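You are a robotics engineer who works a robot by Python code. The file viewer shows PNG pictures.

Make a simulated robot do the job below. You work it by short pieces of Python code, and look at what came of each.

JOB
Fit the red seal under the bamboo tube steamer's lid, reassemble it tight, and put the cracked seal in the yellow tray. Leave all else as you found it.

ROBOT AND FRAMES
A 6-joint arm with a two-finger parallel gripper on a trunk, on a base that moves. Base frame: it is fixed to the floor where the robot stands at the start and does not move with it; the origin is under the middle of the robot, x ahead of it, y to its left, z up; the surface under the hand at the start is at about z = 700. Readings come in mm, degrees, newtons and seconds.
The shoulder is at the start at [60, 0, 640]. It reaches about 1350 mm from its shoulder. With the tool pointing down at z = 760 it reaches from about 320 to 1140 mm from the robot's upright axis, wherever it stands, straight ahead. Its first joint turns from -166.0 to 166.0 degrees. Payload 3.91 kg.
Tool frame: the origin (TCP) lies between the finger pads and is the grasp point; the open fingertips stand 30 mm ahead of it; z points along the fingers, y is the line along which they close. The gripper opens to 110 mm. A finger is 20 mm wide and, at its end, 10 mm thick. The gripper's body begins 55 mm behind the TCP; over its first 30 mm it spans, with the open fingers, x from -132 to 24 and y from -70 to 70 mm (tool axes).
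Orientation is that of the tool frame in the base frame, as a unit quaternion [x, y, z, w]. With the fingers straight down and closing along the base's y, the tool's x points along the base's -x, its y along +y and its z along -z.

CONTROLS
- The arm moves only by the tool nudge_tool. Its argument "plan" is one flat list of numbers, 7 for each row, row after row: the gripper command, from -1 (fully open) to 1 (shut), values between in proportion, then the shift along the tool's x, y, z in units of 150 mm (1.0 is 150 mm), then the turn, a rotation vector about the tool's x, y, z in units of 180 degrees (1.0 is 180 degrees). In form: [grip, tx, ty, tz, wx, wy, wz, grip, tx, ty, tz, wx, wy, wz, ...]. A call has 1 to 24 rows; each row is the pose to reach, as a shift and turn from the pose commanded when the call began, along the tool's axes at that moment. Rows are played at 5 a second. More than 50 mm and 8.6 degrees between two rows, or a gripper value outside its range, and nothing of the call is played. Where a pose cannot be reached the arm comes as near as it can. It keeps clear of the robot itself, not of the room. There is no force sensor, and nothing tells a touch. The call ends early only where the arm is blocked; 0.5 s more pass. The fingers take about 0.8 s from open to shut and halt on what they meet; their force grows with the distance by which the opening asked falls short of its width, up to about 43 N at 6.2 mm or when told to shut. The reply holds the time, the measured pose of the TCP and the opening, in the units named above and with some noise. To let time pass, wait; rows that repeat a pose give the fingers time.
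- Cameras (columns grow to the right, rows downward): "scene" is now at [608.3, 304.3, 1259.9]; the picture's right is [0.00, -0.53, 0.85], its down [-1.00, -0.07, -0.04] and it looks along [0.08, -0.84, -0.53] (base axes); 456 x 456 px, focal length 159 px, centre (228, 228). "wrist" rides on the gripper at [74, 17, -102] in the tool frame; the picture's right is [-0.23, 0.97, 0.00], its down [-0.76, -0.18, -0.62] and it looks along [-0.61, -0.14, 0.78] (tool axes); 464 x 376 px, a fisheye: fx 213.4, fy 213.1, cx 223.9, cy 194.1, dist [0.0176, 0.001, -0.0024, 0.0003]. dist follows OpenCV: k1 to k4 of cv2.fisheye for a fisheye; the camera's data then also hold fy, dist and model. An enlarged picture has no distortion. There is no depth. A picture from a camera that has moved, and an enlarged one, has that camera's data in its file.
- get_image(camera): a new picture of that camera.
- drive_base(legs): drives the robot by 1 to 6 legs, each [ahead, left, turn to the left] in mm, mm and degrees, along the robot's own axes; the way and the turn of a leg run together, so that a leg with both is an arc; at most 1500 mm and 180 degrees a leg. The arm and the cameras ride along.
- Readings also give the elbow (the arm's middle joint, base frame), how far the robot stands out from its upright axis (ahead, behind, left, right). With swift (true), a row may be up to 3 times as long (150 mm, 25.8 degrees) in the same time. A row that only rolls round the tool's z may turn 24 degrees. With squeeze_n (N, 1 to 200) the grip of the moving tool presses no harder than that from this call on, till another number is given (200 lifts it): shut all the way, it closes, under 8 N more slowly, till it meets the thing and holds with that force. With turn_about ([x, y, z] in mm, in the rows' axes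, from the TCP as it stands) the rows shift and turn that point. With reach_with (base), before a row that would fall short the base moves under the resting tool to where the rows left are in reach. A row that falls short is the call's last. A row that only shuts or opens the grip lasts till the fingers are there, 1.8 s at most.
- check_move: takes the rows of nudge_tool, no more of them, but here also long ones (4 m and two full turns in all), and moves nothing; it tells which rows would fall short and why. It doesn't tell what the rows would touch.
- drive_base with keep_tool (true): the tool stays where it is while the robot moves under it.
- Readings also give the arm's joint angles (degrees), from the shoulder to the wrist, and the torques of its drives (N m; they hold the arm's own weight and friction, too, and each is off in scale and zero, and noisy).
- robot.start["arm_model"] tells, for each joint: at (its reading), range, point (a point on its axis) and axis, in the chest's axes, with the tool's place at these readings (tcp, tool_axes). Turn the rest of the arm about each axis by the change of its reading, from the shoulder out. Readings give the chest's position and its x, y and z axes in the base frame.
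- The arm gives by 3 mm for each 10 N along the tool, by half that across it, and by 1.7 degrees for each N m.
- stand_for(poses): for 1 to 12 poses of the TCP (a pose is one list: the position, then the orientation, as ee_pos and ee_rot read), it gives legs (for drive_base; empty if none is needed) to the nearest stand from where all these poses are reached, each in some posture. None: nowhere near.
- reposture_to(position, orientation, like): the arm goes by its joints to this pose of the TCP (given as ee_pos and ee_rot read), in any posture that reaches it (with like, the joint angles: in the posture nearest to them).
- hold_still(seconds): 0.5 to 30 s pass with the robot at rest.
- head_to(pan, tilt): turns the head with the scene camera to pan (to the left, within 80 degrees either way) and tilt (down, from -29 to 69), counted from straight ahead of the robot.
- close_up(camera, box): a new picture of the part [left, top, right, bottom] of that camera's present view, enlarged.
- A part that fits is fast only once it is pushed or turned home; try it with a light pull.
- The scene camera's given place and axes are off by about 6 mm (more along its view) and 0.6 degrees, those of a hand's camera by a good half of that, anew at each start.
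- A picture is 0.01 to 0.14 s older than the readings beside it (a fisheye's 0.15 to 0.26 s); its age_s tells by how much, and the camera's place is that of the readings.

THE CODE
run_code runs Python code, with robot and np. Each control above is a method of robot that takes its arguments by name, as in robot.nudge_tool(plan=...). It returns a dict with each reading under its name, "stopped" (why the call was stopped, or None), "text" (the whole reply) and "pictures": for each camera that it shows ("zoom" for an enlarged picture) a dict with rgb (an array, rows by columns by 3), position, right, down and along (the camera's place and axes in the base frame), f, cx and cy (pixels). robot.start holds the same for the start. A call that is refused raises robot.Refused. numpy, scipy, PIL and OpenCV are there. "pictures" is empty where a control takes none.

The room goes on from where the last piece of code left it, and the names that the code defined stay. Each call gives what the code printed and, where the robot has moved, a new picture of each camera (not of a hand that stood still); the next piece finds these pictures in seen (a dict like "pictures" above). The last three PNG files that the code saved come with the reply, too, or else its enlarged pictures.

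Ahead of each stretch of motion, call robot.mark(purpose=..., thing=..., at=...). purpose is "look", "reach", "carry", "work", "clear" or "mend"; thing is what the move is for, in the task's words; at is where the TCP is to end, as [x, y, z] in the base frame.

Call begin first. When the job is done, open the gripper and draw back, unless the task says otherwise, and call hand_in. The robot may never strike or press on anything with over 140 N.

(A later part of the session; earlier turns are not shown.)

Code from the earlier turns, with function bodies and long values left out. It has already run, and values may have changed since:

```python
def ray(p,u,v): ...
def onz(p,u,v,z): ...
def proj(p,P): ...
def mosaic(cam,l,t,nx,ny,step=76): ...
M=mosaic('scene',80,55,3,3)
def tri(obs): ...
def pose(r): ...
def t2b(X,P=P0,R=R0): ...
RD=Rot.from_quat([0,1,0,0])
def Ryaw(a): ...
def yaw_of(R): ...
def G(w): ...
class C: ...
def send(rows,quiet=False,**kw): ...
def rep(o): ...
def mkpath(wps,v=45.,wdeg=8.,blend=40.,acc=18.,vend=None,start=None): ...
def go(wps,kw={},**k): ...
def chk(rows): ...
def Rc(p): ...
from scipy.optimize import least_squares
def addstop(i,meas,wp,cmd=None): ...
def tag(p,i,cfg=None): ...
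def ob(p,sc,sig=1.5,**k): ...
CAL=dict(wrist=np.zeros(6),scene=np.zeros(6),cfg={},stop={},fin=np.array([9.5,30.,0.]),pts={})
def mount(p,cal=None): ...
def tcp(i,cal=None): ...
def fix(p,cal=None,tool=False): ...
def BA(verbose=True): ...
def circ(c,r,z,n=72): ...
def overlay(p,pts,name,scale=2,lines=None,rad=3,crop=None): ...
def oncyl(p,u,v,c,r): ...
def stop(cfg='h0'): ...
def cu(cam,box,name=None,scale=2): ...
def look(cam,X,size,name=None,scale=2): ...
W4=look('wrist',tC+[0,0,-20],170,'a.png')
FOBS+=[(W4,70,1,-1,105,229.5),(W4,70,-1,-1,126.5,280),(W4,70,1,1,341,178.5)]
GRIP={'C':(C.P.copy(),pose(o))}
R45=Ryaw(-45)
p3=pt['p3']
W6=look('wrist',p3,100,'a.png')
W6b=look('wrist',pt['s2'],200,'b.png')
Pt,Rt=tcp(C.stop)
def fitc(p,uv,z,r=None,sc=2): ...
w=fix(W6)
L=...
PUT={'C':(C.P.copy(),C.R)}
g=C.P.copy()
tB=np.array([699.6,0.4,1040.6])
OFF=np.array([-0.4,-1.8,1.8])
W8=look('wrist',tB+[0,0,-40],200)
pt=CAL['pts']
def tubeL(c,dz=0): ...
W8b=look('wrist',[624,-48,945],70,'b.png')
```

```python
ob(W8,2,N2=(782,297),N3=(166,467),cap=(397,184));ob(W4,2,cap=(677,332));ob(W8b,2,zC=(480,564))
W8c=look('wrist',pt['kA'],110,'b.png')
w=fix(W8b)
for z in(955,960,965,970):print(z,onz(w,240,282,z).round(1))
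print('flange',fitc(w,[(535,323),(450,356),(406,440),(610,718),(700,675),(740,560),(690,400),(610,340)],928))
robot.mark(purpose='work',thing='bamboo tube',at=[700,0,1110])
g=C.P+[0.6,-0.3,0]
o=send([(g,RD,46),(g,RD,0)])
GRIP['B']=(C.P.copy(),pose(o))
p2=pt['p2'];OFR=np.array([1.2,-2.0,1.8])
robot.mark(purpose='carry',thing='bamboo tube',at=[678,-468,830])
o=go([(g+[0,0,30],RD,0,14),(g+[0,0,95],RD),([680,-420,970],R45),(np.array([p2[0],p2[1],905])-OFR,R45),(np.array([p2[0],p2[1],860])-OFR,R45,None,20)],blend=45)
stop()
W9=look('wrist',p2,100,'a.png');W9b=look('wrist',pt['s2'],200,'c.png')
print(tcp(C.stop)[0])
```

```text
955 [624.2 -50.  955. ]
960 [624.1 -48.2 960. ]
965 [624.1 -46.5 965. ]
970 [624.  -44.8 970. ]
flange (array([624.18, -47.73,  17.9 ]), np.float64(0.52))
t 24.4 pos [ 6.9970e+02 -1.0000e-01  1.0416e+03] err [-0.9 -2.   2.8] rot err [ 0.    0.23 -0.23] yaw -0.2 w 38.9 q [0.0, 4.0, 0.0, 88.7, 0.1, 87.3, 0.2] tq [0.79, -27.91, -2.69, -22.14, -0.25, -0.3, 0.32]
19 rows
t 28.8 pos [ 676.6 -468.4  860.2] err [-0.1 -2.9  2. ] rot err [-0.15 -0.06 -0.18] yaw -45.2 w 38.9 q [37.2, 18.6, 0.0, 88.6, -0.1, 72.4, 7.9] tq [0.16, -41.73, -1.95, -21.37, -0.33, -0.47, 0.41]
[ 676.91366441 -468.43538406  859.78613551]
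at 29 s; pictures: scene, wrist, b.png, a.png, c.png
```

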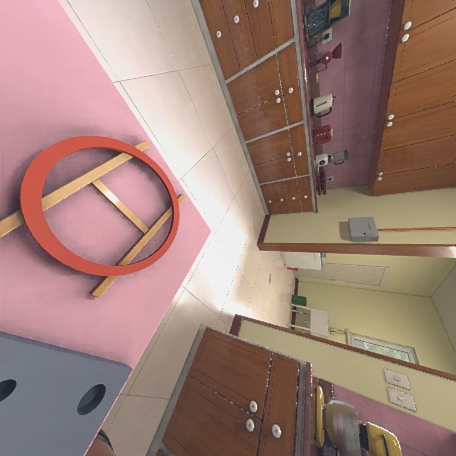

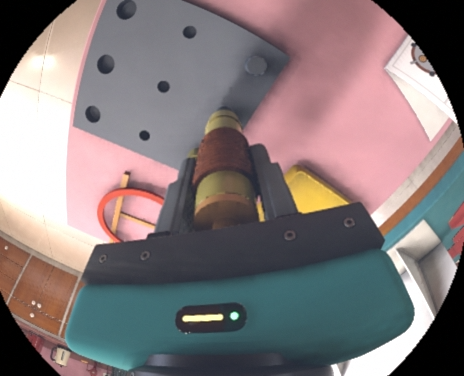

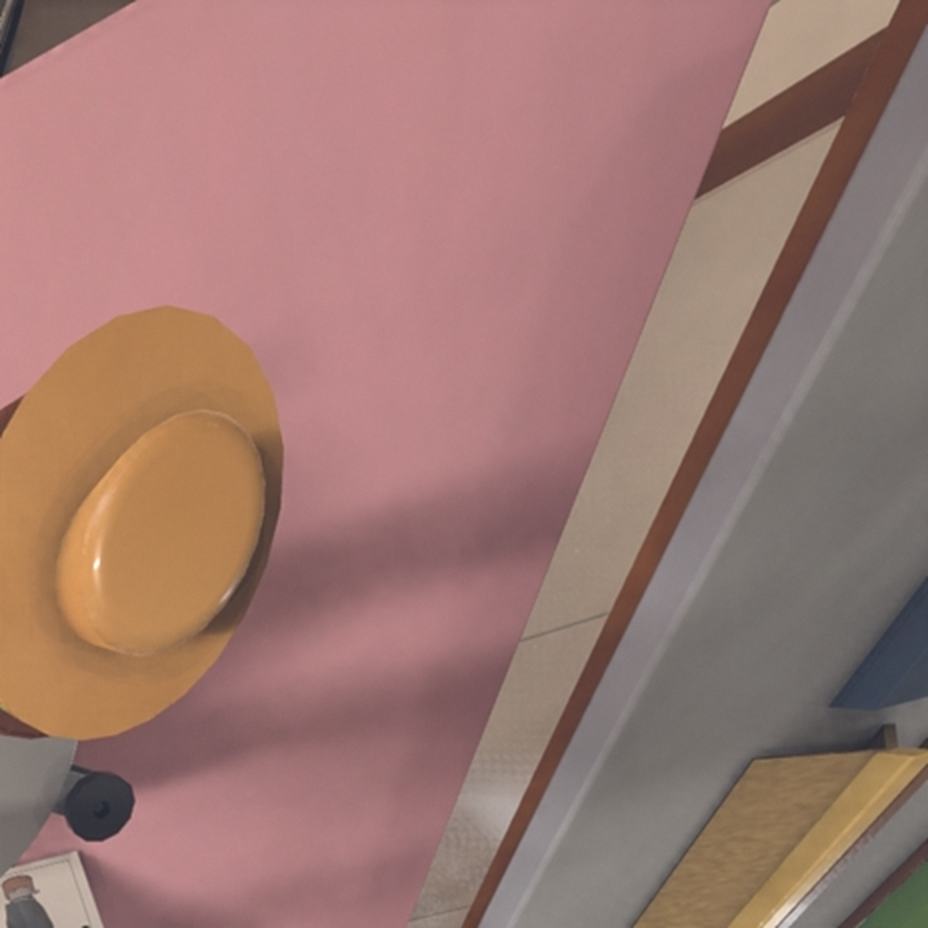

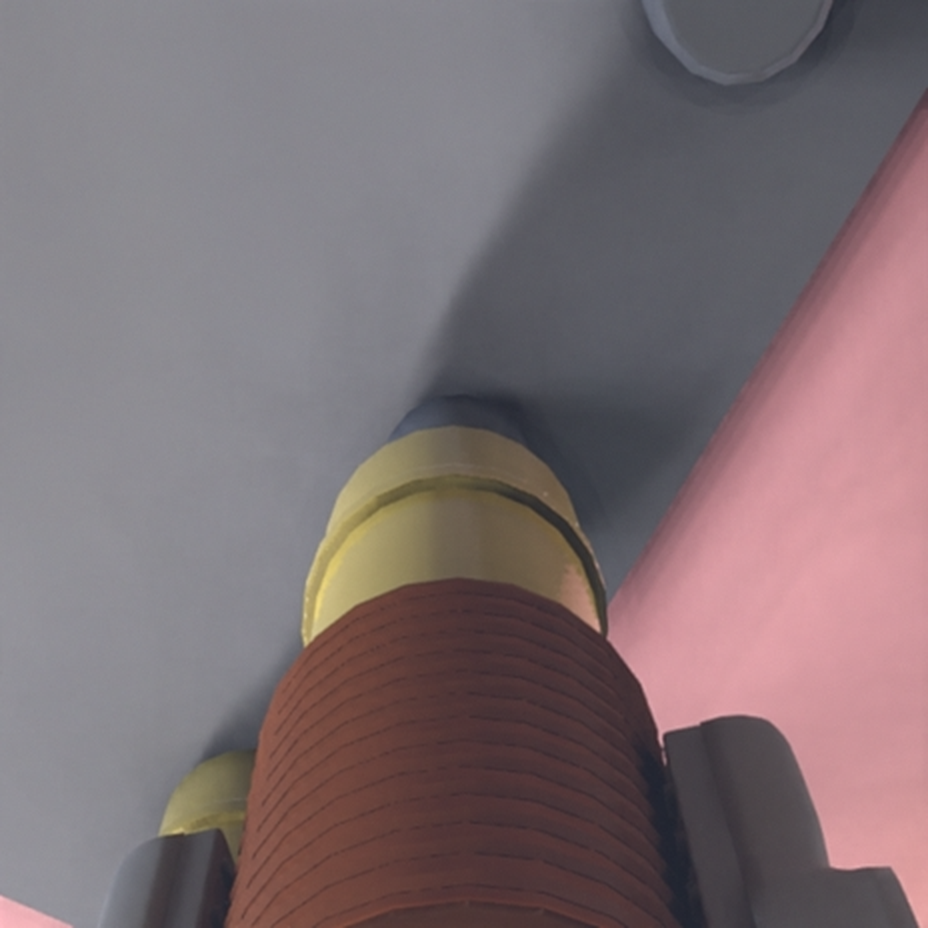

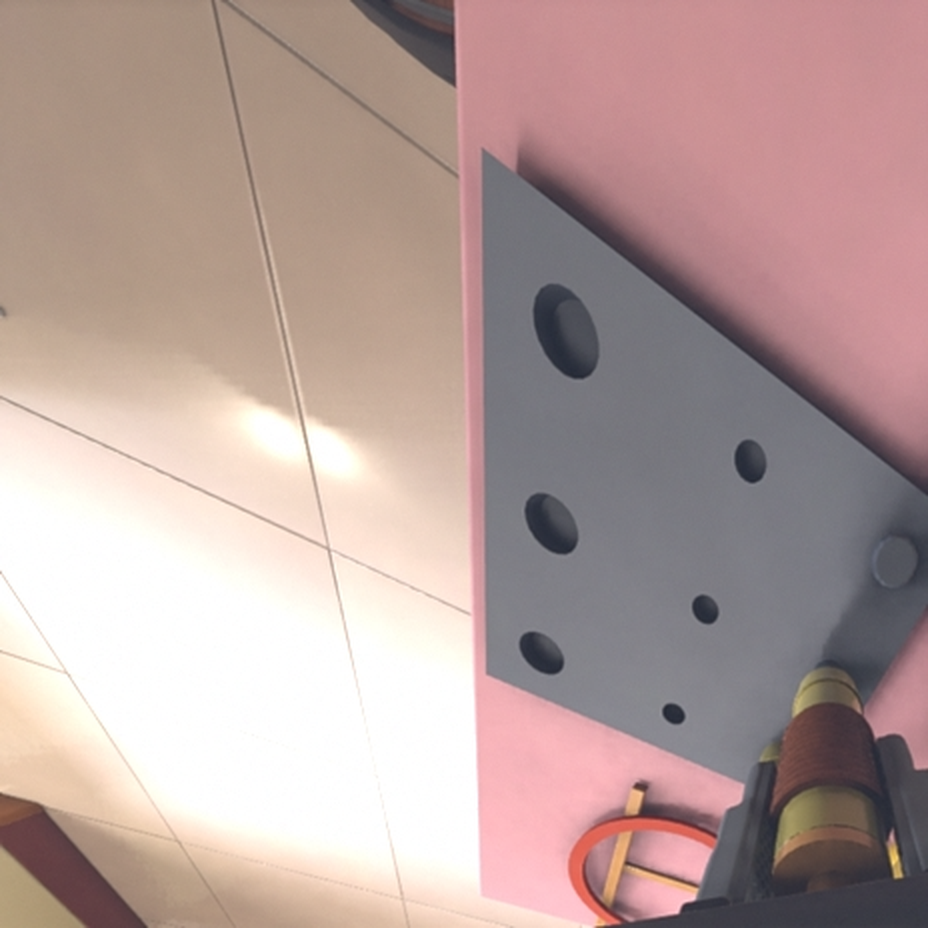

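```python
ob(W9b,2,h1=(567,332),h2=(552,524),h3=(542,653),s1=(750,461),s2=(705,609),s3=(674,714),cnl=(482,148),cnr=(486,673),p1=(897,561))
ob(W8c,2,6,kA=(177,530))
S9=look('scene',[640,-690,712],210,'a.png')
BA();pt=CAL['pts'];Pt,Rt=tcp(C.stop);print(Pt)
w=fix(W9)
f,e=fitc(w,[(340,495),(362,464),(400,439),(455,426),(505,436),(545,463),(568,495)],Pt[2]-113.5,16.5);print('foot',f,e)
b,e=fitc(w,[(390,438),(402,416),(425,401),(460,394),(495,403),(518,424)],pt['s3'][2],11.2);print('peg base',b,e)
```

```text
cost 55.454173175071745 n 348 wrist [-2.34 -0.06 -4.48 -0.06  0.59  0.1 ] sd [0.27 0.49 1.29 0.12 0.07 0.08] 
scene [ 2.85 -0.46  8.03 -0.33  0.19  0.06] fin [ 9.81 29.66  0.55]
N1 [544.1  -5.9 925.4] [0.7 0.5 1.4]
N2 [696.2  90.  925.4] [0.8 0.5 1.4]
N3 [703.5 -90.3 925.4] [0.8 0.6 1.4]
cap [647.6  -2.1 930.4] [0.9 0.5 2. ]
cfl [ 701.1 -366.2  715.6] [0.8 0.8 1.5]
cfr [ 713.7 -565.4  715.7] [0.8 1.2 1.5]
cnl [ 482.8 -380.   715.5] [0.7 0.7 1.5]
cnr [ 494.9 -579.4  715.6] [0.7 0.9 1.5]
h1 [ 513.7 -407.9  715.7] [0.7 0.7 1.5]
h2 [ 518.1 -477.8  715.7] [0.7 0.8 1.5]
h3 [ 522.5 -547.8  715.7] [0.7 0.9 1.5]
kA [ 620.    42.6 1085.9] [0.8 0.5 1.3]
kB [6.9960e+02 4.0000e-01 1.0858e+03] [0.9 0.6 1.3]
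kC [ 623.7  -48.3 1085.9] [0.7 0.7 1.3]
p1 [ 673.4 -397.6  731.8] [0.7 0.8 1.6]
p2 [ 677.8 -467.3  731.8] [0.7 0.8 1.6]
p3 [ 682.2 -536.6  731.8] [0.7 1.1 1.6]
s1 [ 593.4 -403.1  715.7] [0.7 0.7 1.5]
s2 [ 597.9 -473.1  715.7] [0.7 0.8 1.5]
s3 [ 602.3 -542.9  715.7] [0.7 0.9 1.5]
stop 0 [ 0.18 -0.25 -0.02  0.    0.03 -0.03] true-cmd [ 0.5 -0.3  0.3] [-0.03 -0.   -0.04]
stop 1 [ 0.04 -0.12  0.09 -0.02 -0.09  0.04] true-cmd [-0.8 -1.5  1.5] [ 0.13 -0.17 -0.06]
stop 2 [-0.5   0.35 -0.15  0.04  0.05 -0.02] true-cmd [-0.7 -1.9  1.6] [ 0.15  0.06 -0.04]
stop 4 [ 0.13 -0.17 -0.5  -0.01 -0.03  0.02] true-cmd [ 1.3 -2.8  1. ] [ 0.23 -0.15  0.15]
stop 6 [ 0.06  0.35  0.19 -0.    0.03 -0.01] true-cmd [-1.2 -1.7  1.7] [ 0.09 -0.01 -0.17]
stop 7 [ 0.06 -0.14  0.37 -0.01  0.01 -0.  ] true-cmd [ 0.3 -3.1  2. ] [-0.14 -0.02 -0.12]
finger res [-0.1 -0.2  0.1 -0.5 -0.2 -0.  -0.3 -0.4 -0.1 -0.4 -0.   1.7 -0.4  0.4
  0.4 -1.3  0.3 -0.3  0.4 -0.1 -0.6  0.3]
[ 676.96933987 -468.57087797  860.1513443 ]
foot [ 677.34 -469.06] 0.19
peg base [ 677.64 -468.08] 0.2
at 29 s; pictures: a.png
```

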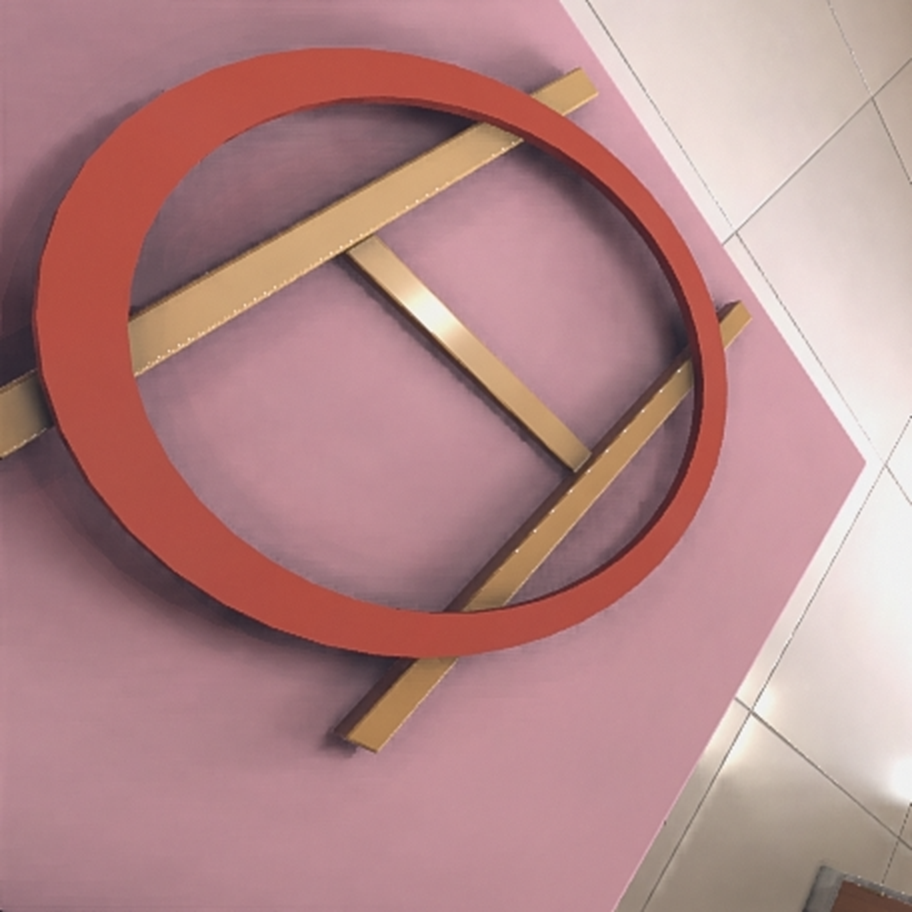

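```python
g=C.P+[0.4,1.2,0]
o=go([(g+[0,0,-9],None,None,10),(g+[0,0,-31.5],None,None,8)],blend=4)
assert abs(o['ee_pos'][2]-C.P[2])<5
PUT['B']=(C.P.copy(),C.R)
robot.mark(purpose='clear',thing='bamboo tube',at=[678,-468,930])
g=C.P.copy()
send([(g,R45,64)],quiet=True)
tA=np.array([620,42.6,1040.6]);OFF=np.array([-0.8,-1.9,1.8])
robot.mark(purpose='reach',thing='bamboo tube',at=[620,43,1040])
o=go([(g+[0,0,125],R45,64),([635,-70,1150],RD,66),(tA+[0,0,110]-OFF,RD,66),(tA-OFF,RD,66,25)],blend=40)
stop();W10=look('wrist',tA+[0,0,-40],200)
overlay(fix(W10),None,'a.png',2,tubeL(pt['kA']))
W10b=look('wrist',[640,-10,930],140,'b.png');W10c=look('wrist',pt['N1'],70,'c.png')
print(tcp(C.stop)[0])
```

```text
4 rows
t 29.9 pos [ 676.5 -467.2  829.9] err [-0.6 -2.9  3.2] rot err [-0.15 -0.06 -0.18] yaw -45.2 w 38.9 q [37.1, 19.2, 0.0, 91.0, -0.1, 69.5, 8.0] tq [0.21, -41.7, -2.23, -20.41, -0.34, -0.41, 0.41]
21 rows
t 35.2 pos [ 620.9   44.6 1040.7] err [0.1 0.1 1.9] rot err [-0.11 -0.23  0.  ] yaw 0.0 w 65.1 q [-4.6, -3.5, 0.0, 97.0, -0.1, 86.3, 4.5] tq [0.37, -20.63, -2.75, -21.62, -0.34, -0.39, 0.34]
[ 621.25056584   44.77802857 1040.02684784]
at 35 s; pictures: scene, wrist, a.png, b.png, c.png
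```

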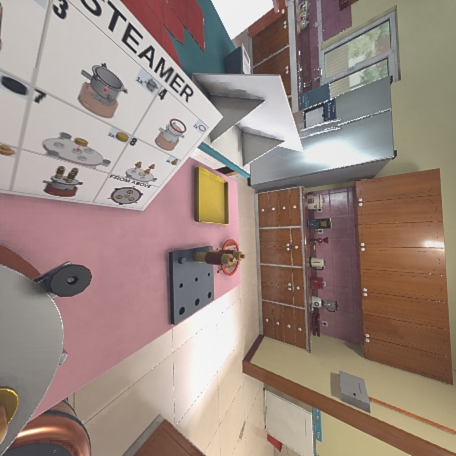

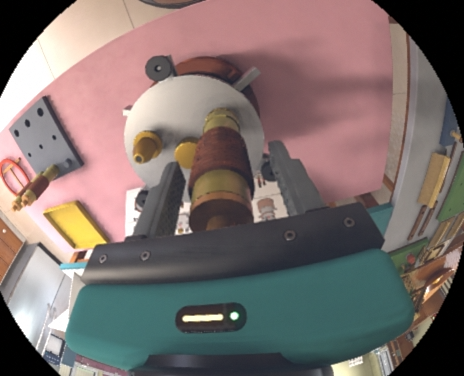

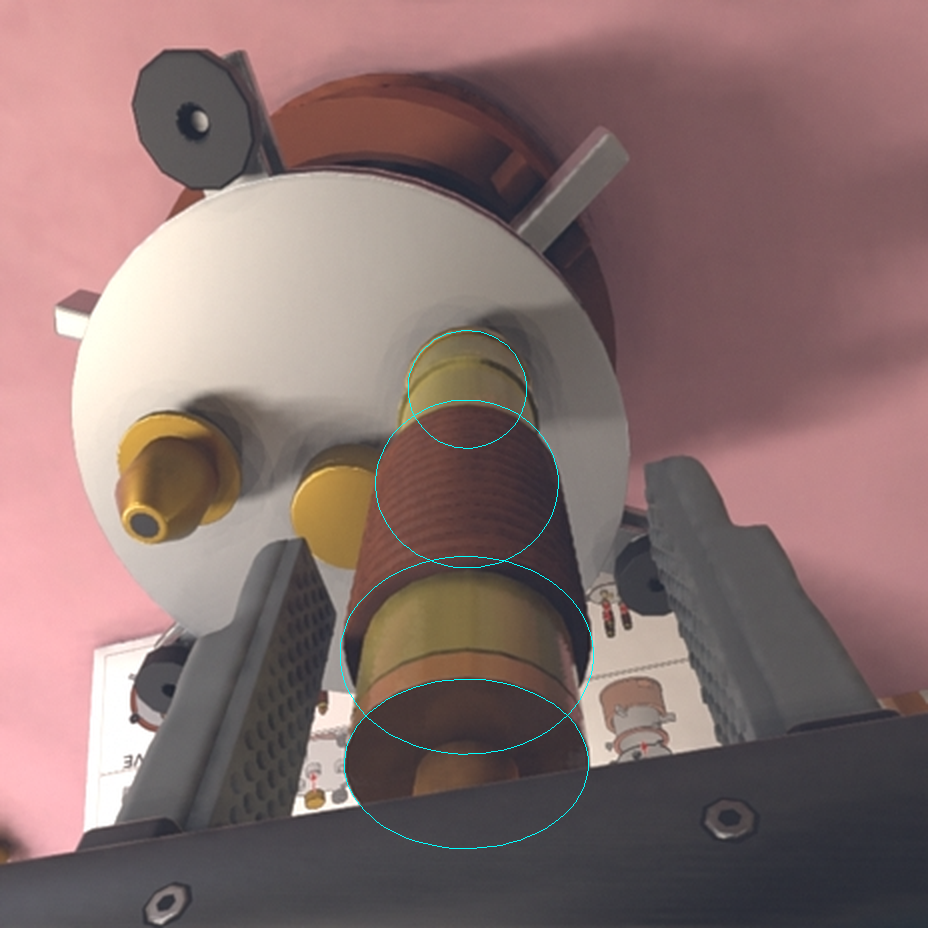

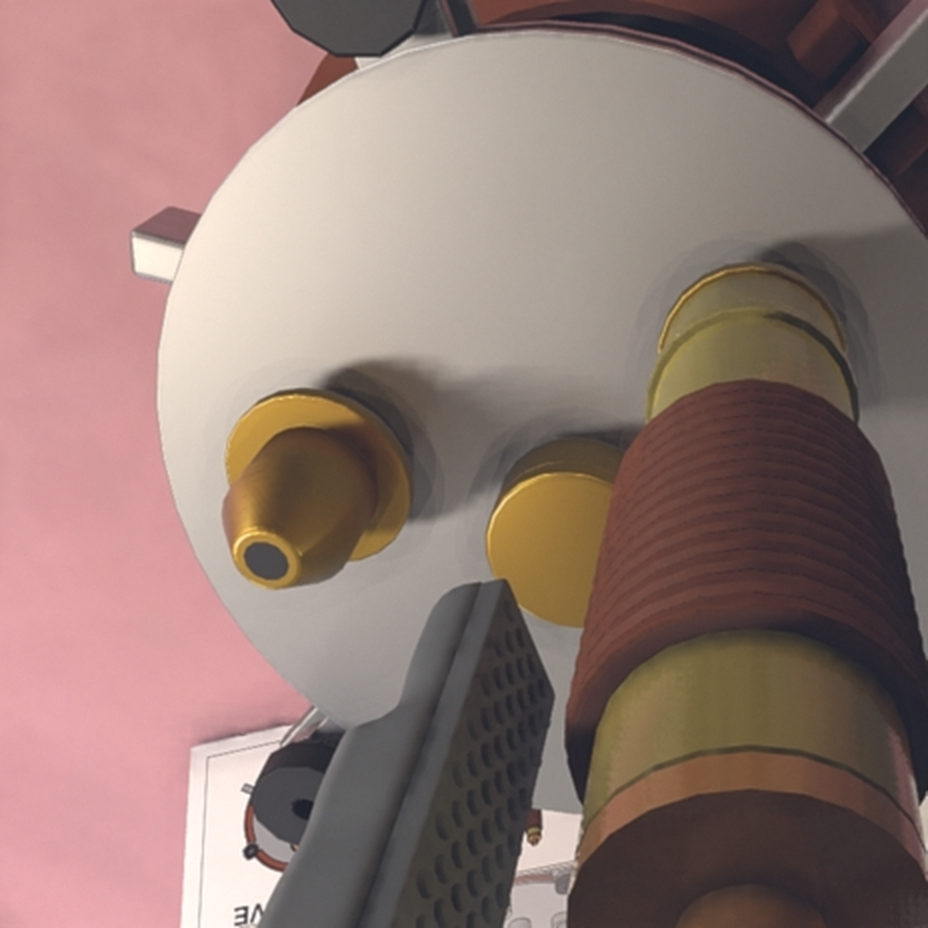

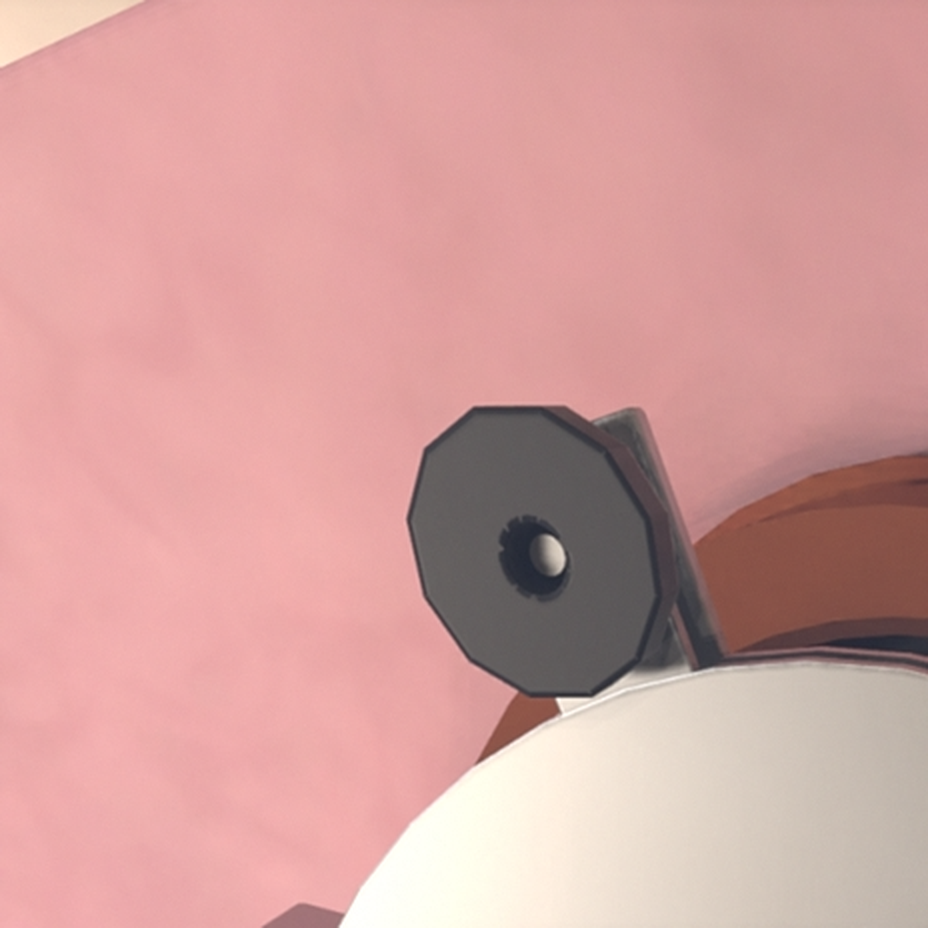

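```python
ob(W10c,2,2.5,N1=(534,557));ob(W10b,2,zC=(264,561))
S10=look('scene',pt['N3'],80,'b.png')
robot.mark(purpose='work',thing='bamboo tube',at=[620,43,1110])
g=C.P+[-1.0,-2.0,0]
o=send([(g,RD,48),(g,RD,0)])
GRIP['A']=(C.P.copy(),pose(o))
p1=pt['p1'];OFR=np.array([0.3,-2.8,2.0])
robot.mark(purpose='carry',thing='bamboo tube',at=[673,-398,830])
o=go([(g+[0,0,30],RD,0,14),(g+[0,0,95],RD),([650,-170,1105],Ryaw(-20)),([671,-370,965],R45),(np.array([p1[0],p1[1],905])-OFR,R45),(np.array([p1[0],p1[1],860])-OFR,R45,None,20)],blend=45)
stop()
W11=look('wrist',p1,100,'a.png')
print(tcp(C.stop)[0])
```

```text
t 36.2 pos [ 619.4   40.9 1038.9] err [-0.4 -1.6  0.1] rot err [0.23 0.   0.11] yaw 0.1 w 39.1 q [-4.2, -3.6, 0.0, 97.1, 0.2, 86.3, 4.1] tq [1.98, -20.54, -2.14, -22.08, -0.58, -0.27, 0.34]
19 rows
t 41.2 pos [ 673.8 -394.8  858. ] err [ 0.7 -0.   0. ] rot err [ 0.06 -0.15  0.08] yaw -44.9 w 39.1 q [32.9, 14.5, 0.0, 94.5, 0.1, 70.6, 12.0] tq [0.39, -37.62, -2.27, -21.83, -0.39, -0.34, 0.44]
[ 673.88751769 -395.30187238  857.77643045]
at 41 s; pictures: scene, wrist, b.png, a.png
```

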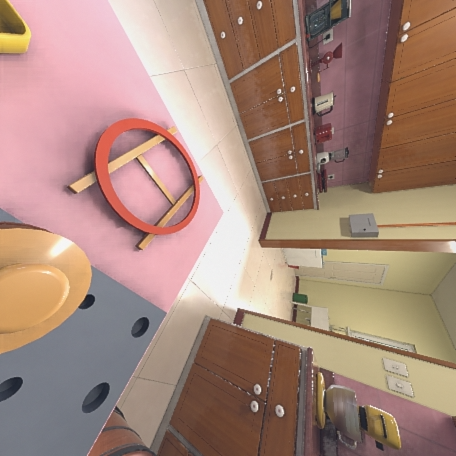

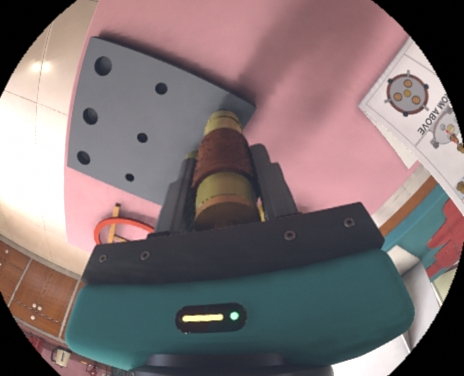

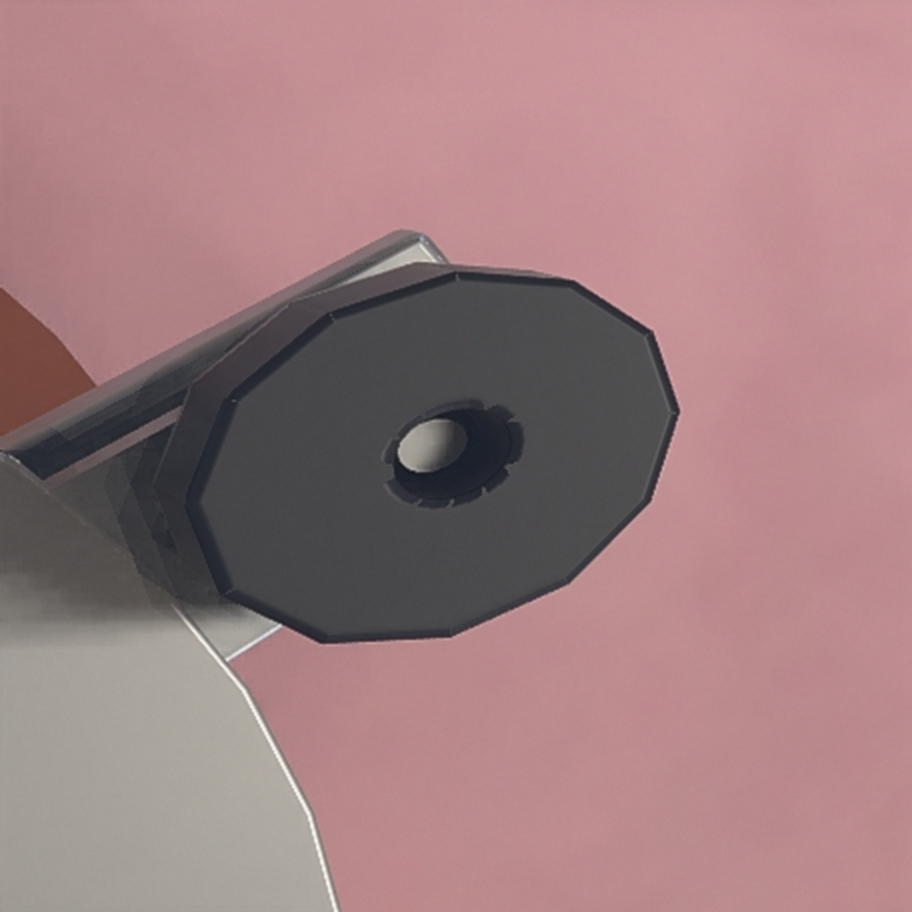

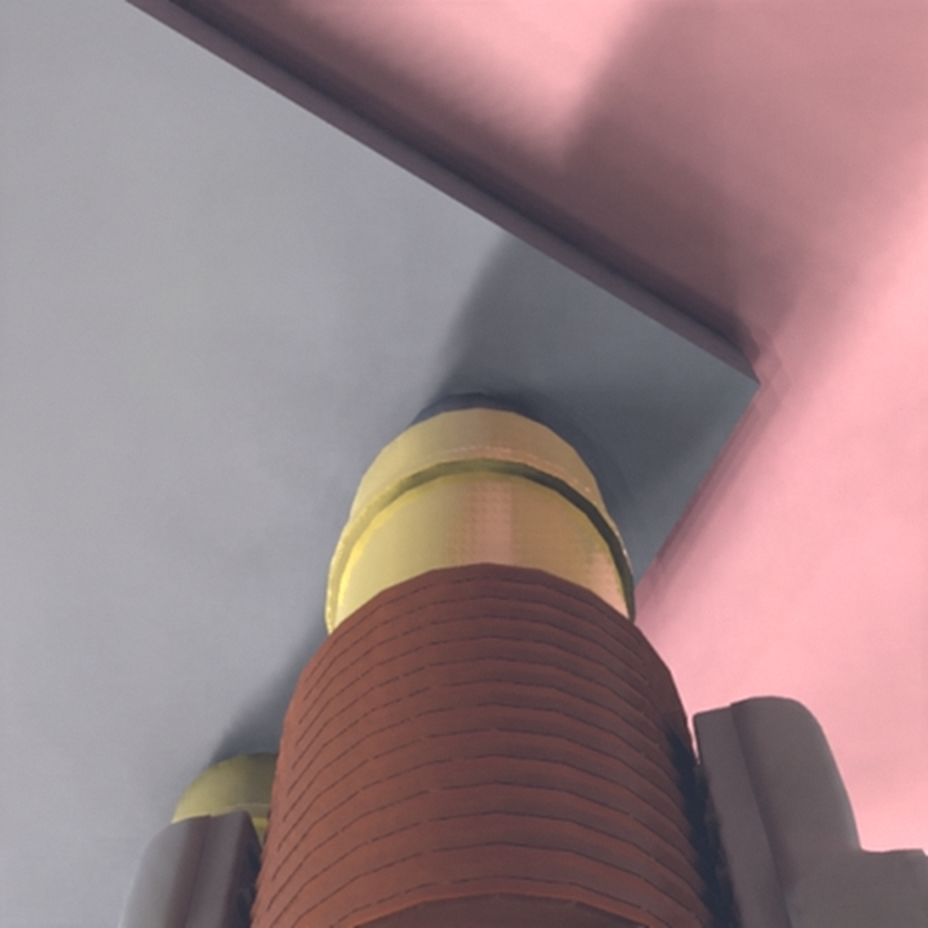

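```python
ob(W11,2,cfl=(760,383));ob(S10,2,3,N3=(455,452))
W11b=look('wrist',pt['s1']+[-20,-40,0],170,'a.png')
Pt,Rt=tcp(C.stop);w=fix(W11)
f,e=fitc(w,[(362,478),(385,445),(425,419),(478,407),(525,417),(565,443),(592,480)],Pt[2]-111.5,16.5);print('foot',f,e)
b,e=fitc(w,[(415,421),(432,404),(468,394),(500,400),(520,412)],pt['s3'][2],11.2);print('peg base',b,e)
print(onz(w,380,191.5,pt['cfl'][2]),pt['cfl'],pt['p1'])
```

```text
foot [ 673.74 -395.66] 0.1
peg base [ 674.34 -397.37] 0.16
[ 701.97959455 -365.12338499  715.57989735] [ 701.09566842 -366.19702792  715.57989735] [ 673.4145357  -397.57891905  731.813256  ]
at 41 s; pictures: a.png
```

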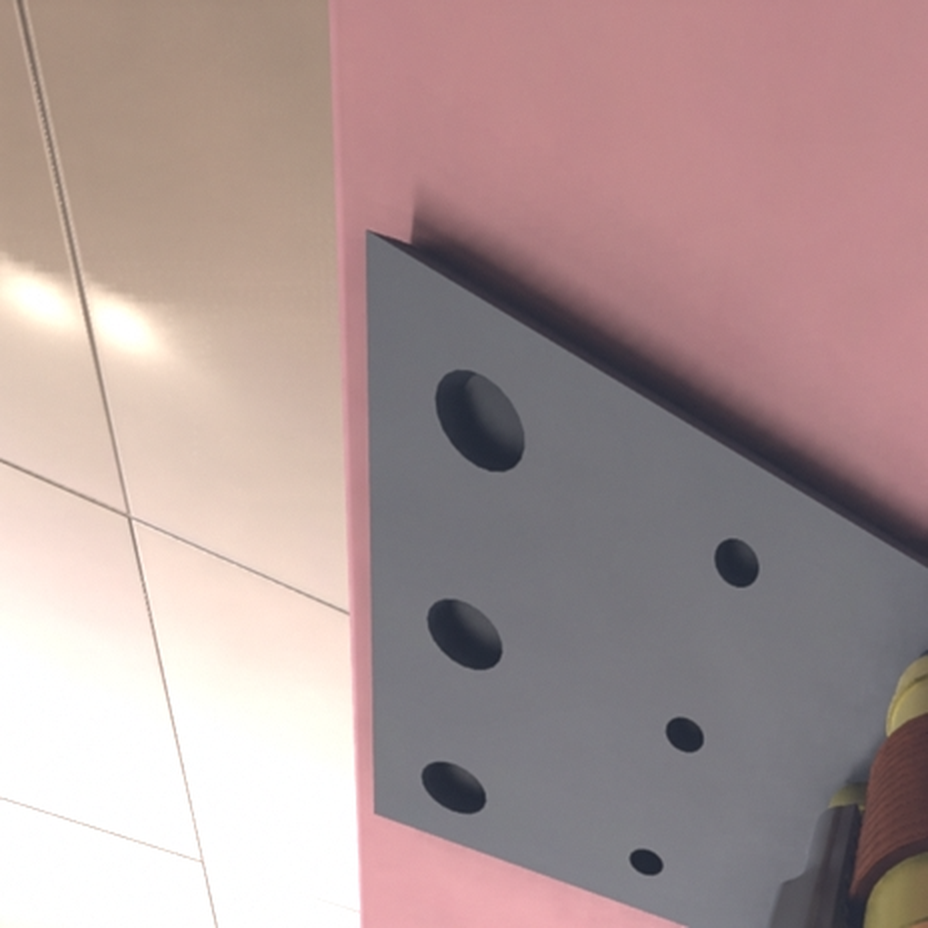

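```python
ob(W11b,2,h1=(480,421),h2=(465,634),h3=(454,788),s1=(737,563),s2=(685,735),s3=(646,862),cnl=(367,231),cnr=(375,812))
g=C.P+[0.5,-1.4,0]
o=go([(g+[0,0,-9],None,None,10),(g+[0,0,-31],None,None,8)],blend=4)
PUT['A']=(C.P.copy(),C.R)
stop();W12=look('wrist',p1,100,'a.png')
BA();pt=CAL['pts'];CEN=(pt['N1']+pt['N2']+pt['N3'])/3
s=fix(S10)
V=np.array([onz(s,u/2,v/2,pt['N3'][2]) for u,v in[(187,502),(230,402),(333,316),(457,273),(574,280),(653,332),(679,411),(653,499),(569,582),(452,637),(323,642),(226,595)]])
print(V.mean(0),np.linalg.norm(V-V.mean(0),axis=1).round(2),(np.degrees(np.arctan2(*(V-V.mean(0))[:,[1,0]].T))%30).round(1))
for (u,v),Vt in zip([(155,488),(190,388),(293,300),(420,262)],V):
    d=ray(s,u/2,v/2);t=(Vt[:2]-s['position'][:2])@d[:2]/(d[:2]@d[:2]);print((s['position']+t*d).round(1))
m=fix(M)
L=[circ(pt[n],14,z) for n in('N1','N2') for z in (925.4,913)]+[circ(CEN,88.5,909),circ(CEN,17.5,930.4)]
overlay(m,None,'b.png',3,L,crop=(950,2350,1650,2950));overlay(m,None,'c.png',3,L,crop=(1400,3400,2100,4000))
```

```text
4 rows
t 42.3 pos [ 673.5 -396.8  829.7] err [-0.1 -0.6  2.7] rot err [0.   0.   0.08] yaw -44.9 w 39.1 q [32.9, 15.3, 0.0, 96.5, 0.1, 67.9, 12.0] tq [1.13, -38.17, -2.51, -21.36, -0.28, -0.42, 0.32]
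cost 60.297810474818895 n 386 wrist [-2.32 -0.15 -4.33 -0.08  0.58  0.11] sd [0.26 0.48 1.25 0.11 0.07 0.08] 
scene [ 2.73 -0.77  8.05 -0.34  0.2   0.08] fin [ 9.8  29.66  0.5 ]
N1 [544.6  -5.7 925.5] [0.7 0.4 1.3]
N2 [696.5  90.1 925.5] [0.8 0.5 1.3]
N3 [703.7 -90.3 925.5] [0.7 0.5 1.3]
cap [647.9  -2.  930.6] [0.8 0.5 1.9]
cfl [ 701.5 -365.9  715.8] [0.7 0.7 1.4]
cfr [ 714.  -565.2  715.9] [0.7 1.1 1.5]
cnl [ 483.1 -379.8  715.7] [0.6 0.6 1.4]
cnr [ 495.3 -578.9  715.8] [0.6 0.9 1.5]
h1 [ 514.  -407.6  715.9] [0.6 0.7 1.4]
h2 [ 518.4 -477.5  715.9] [0.6 0.7 1.4]
h3 [ 522.8 -547.4  715.8] [0.6 0.8 1.4]
kA [ 620.3   42.7 1085.9] [0.7 0.5 1.2]
kB [7.0000e+02 5.0000e-01 1.0857e+03] [0.8 0.6 1.3]
kC [ 624.   -48.2 1085.8] [0.7 0.7 1.3]
p1 [ 673.7 -397.4  731.9] [0.6 0.8 1.5]
p2 [ 678.1 -467.1  731.9] [0.6 0.8 1.5]
p3 [ 682.4 -536.4  731.9] [0.7 1.1 1.5]
s1 [ 593.8 -402.8  715.9] [0.6 0.7 1.4]
s2 [ 598.2 -472.8  715.9] [0.6 0.7 1.4]
s3 [ 602.6 -542.6  715.9] [0.6 0.9 1.5]
zC [624.5 -48.6 957.5] [0.7 0.7 1.7]
stop 0 [ 0.24 -0.23 -0.04  0.    0.02 -0.02] true-cmd [ 0.5 -0.3  0.3] [-0.03 -0.01 -0.03]
stop 1 [ 0.1  -0.07  0.19 -0.01 -0.1   0.04] true-cmd [-0.7 -1.4  1.6] [ 0.14 -0.18 -0.06]
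stop 2 [-0.23  0.52 -0.08  0.03  0.05 -0.04] true-cmd [-0.4 -1.7  1.6] [ 0.14  0.06 -0.05]
stop 4 [ 0.25  0.09 -0.42  0.01 -0.04  0.  ] true-cmd [ 1.5 -2.5  1. ] [ 0.24 -0.15  0.13]
stop 6 [ 0.26  0.43  0.23 -0.    0.03 -0.02] true-cmd [-1.  -1.6  1.7] [ 0.09 -0.01 -0.18]
stop 7 [ 0.18  0.12  0.5   0.01  0.02 -0.01] true-cmd [ 0.4 -2.8  2.1] [-0.12 -0.02 -0.13]
stop 8 [-0.57 -0.23 -0.04 -0.    0.03  0.03] true-cmd [-0.1  0.1  1.2] [-0.08 -0.07  0.11]
stop 9 [-0.28 -0.65 -0.33 -0.04 -0.   -0.  ] true-cmd [ 0.5 -1.2 -0.6] [ 0.02 -0.17  0.08]
finger res [-0.2 -0.1  0.1 -0.5 -0.2 -0.1 -0.3 -0.4 -0.1 -0.4 -0.   1.7 -0.4  0.4
  0.4 -1.3  0.3 -0.3  0.4 -0.1 -0.6  0.3]
[703.43923742 -90.34079891 925.51704915] [13.98 13.75 13.69 13.87 13.95 13.89 13.83 13.96 13.8  13.97 13.87 13.86] [1.6 3.1 2.3 2.6 2.5 2.3 2.4 3.1 2.3 2.4 1.9 2.5]
[702.9 -76.2 917.3]
[709.5 -77.9 915.1]
[715.2 -83.1 914.5]
[717.4 -89.8 916.3]
at 42 s; pictures: scene, wrist, a.png, b.png, c.png
```

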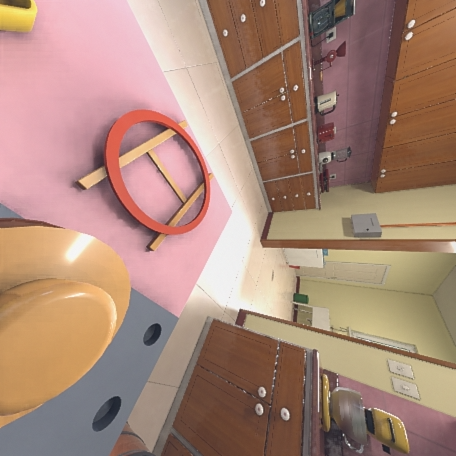

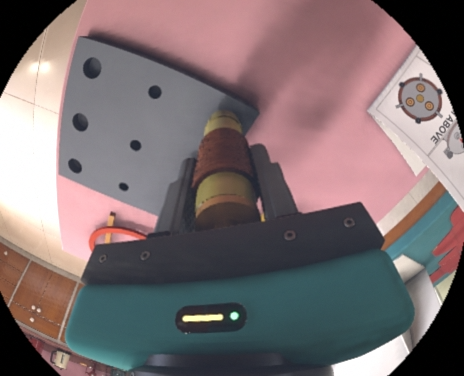

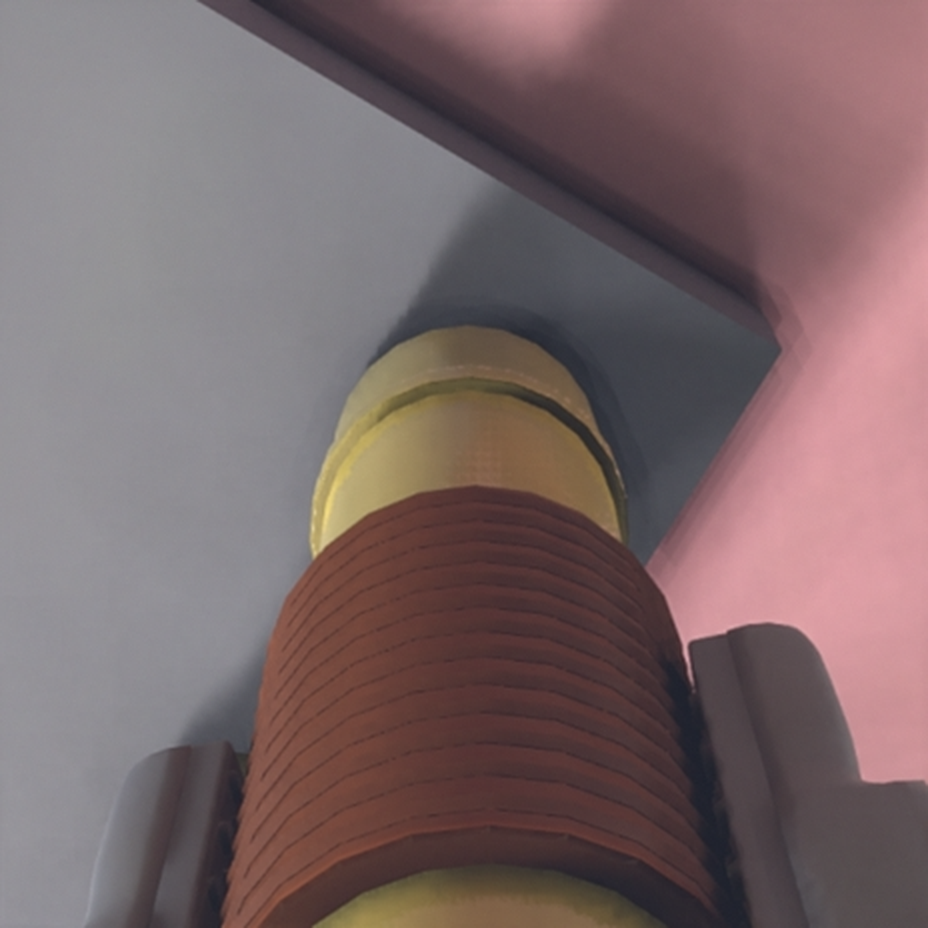

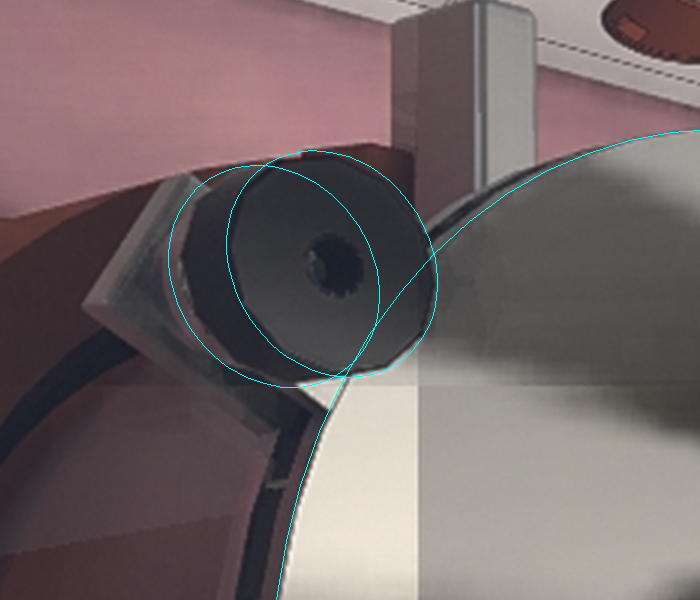

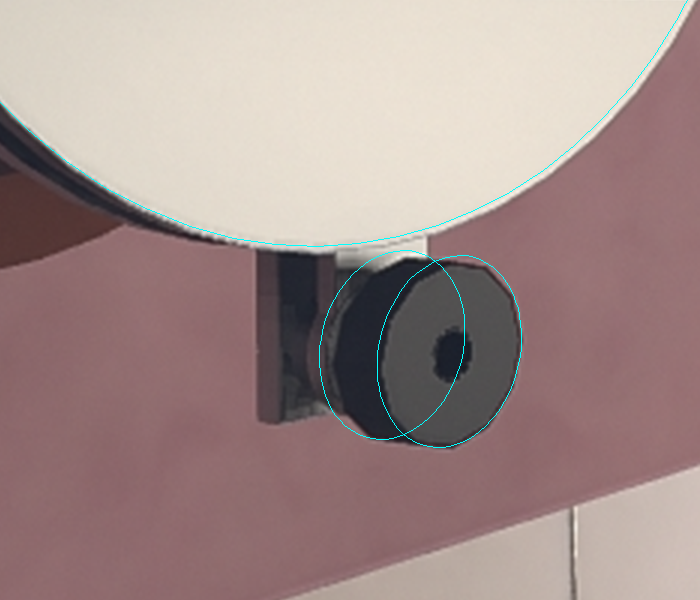

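```python
robot.mark(purpose='clear',thing='bamboo tube',at=[674,-397,930])
g=C.P.copy()
send([(g,R45,64)],quiet=True)
OFF=np.array([-0.3,-1.4,1.5]);ZN=945.3
n3=np.array([703.6,-90.3,ZN]);Ra=Ryaw(-162.6)
robot.mark(purpose='reach',thing='lid nut',at=n3.tolist())
o=go([(g+[0,0,130],Ryaw(-50),64),([700,-120,1030],Ryaw(-150),48),(n3+[0,0,45]-OFF,Ra,48),(n3-OFF,Ra,48,18)],blend=35)
stop();W13=look('wrist',pt['N3'],80,'a.png');W13b=look('wrist',pt['zC'],150,'b.png')
print(tcp(C.stop)[0])
```

```text
21 rows
t 48.1 pos [703.5 -88.5 946.6] err [-0.4  0.4  2.8] rot err [-0.23 -0.03  0.09] yaw -162.5 w 48.3 q [7.8, 5.3, 0.0, 97.0, -0.2, 77.4, 154.8] tq [1.08, -28.48, -2.15, -20.99, -0.3, -0.18, 0.37]
[703.23836878 -88.12266106 946.64442805]
at 48 s; pictures: scene, wrist, a.png, b.png
```

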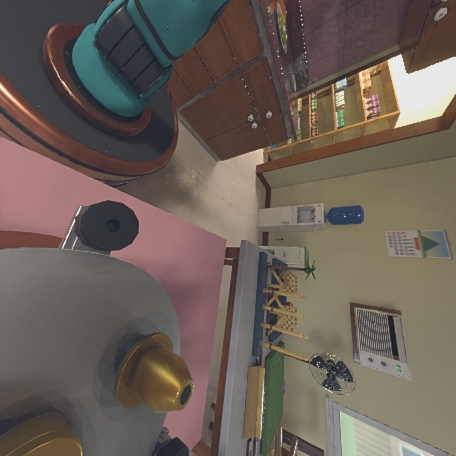

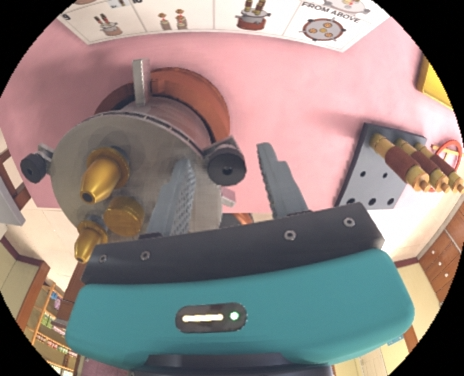

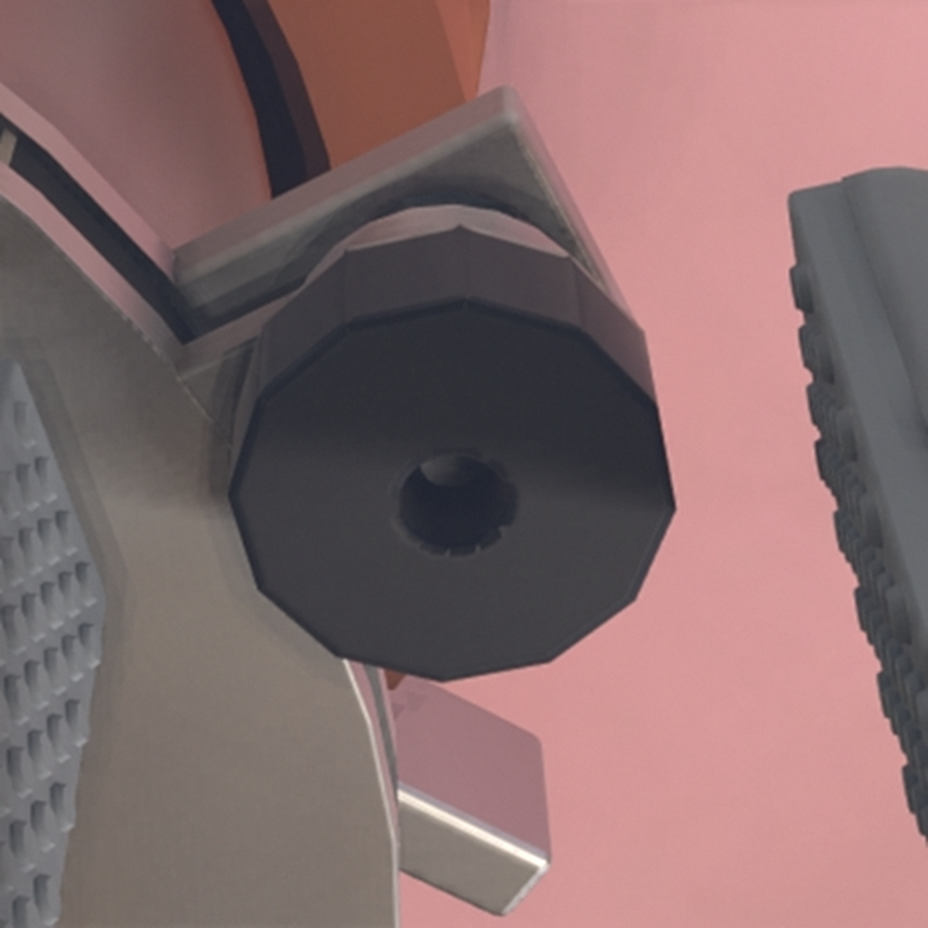

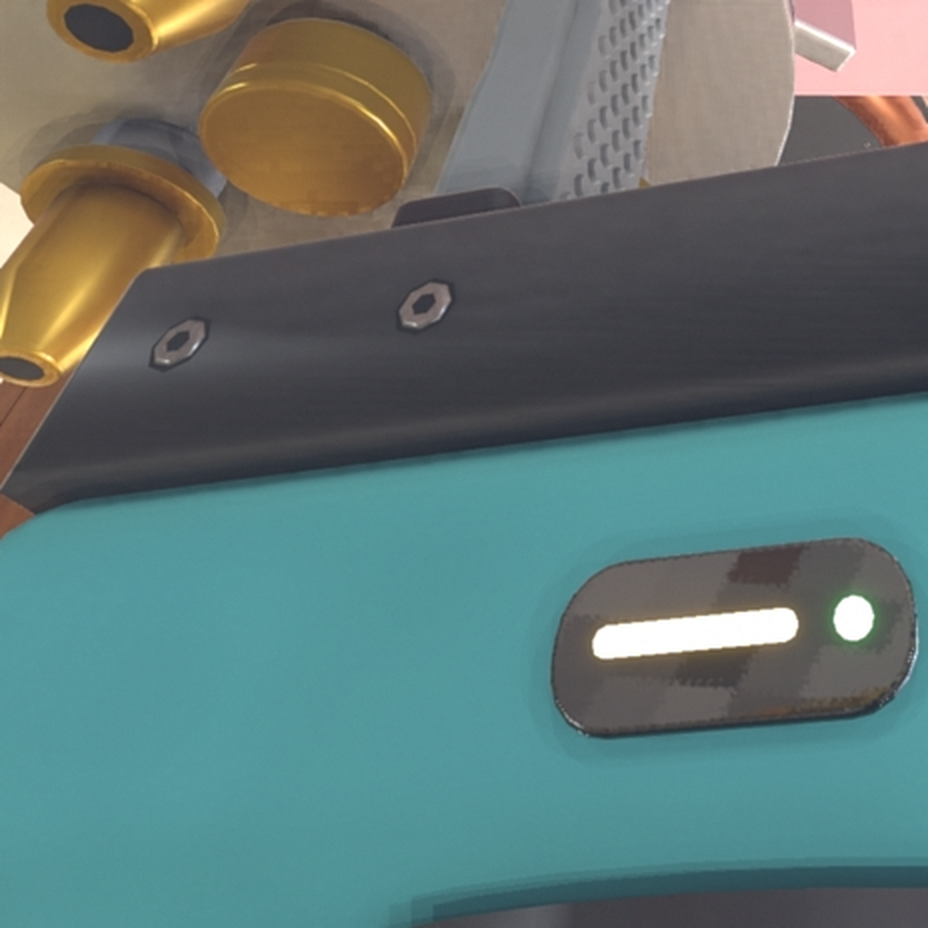

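```python
def nutfit(p,uv,z,sc=2):
    w=fix(p);V=np.array([onz(w,u/sc,v/sc,z) for u,v in uv]);c=V.mean(0)
    a=np.degrees(np.angle(np.exp(12j*np.arctan2(*(V-c)[:,[1,0]].T)).mean()))/12%30
    return c,np.linalg.norm(V-c,axis=1).mean(),a,proj(w,c)[0]*sc
c,r,a,uv=nutfit(W13,[(229,496),(261,398),(347,324),(466,297),(581,327),(657,406),(676,510),(637,599),(550,662),(443,681),(336,656),(258,588)],925.5);print(c,r,a,uv)
ob(W13,2,2,N3=tuple(uv))
FOBS+=[(W13,48,1,1,395,97),(W13,48,1,-1,9,181),(W13,48,-1,-1,53,302)]
W13c=look('wrist',pt['N2'],65,'a.png');S13=look('scene',pt['N1'],90,'b.png');W13d=look('wrist',[700,-10,905],130,'c.png')
S13b=look('scene',[620,43,945],110)
```

```text
[701.90687909 -89.97665765 925.5       ] 14.12054280154939 2.326235106403723 [453.4375532  501.04856105]
at 48 s; pictures: a.png, b.png, c.png
```

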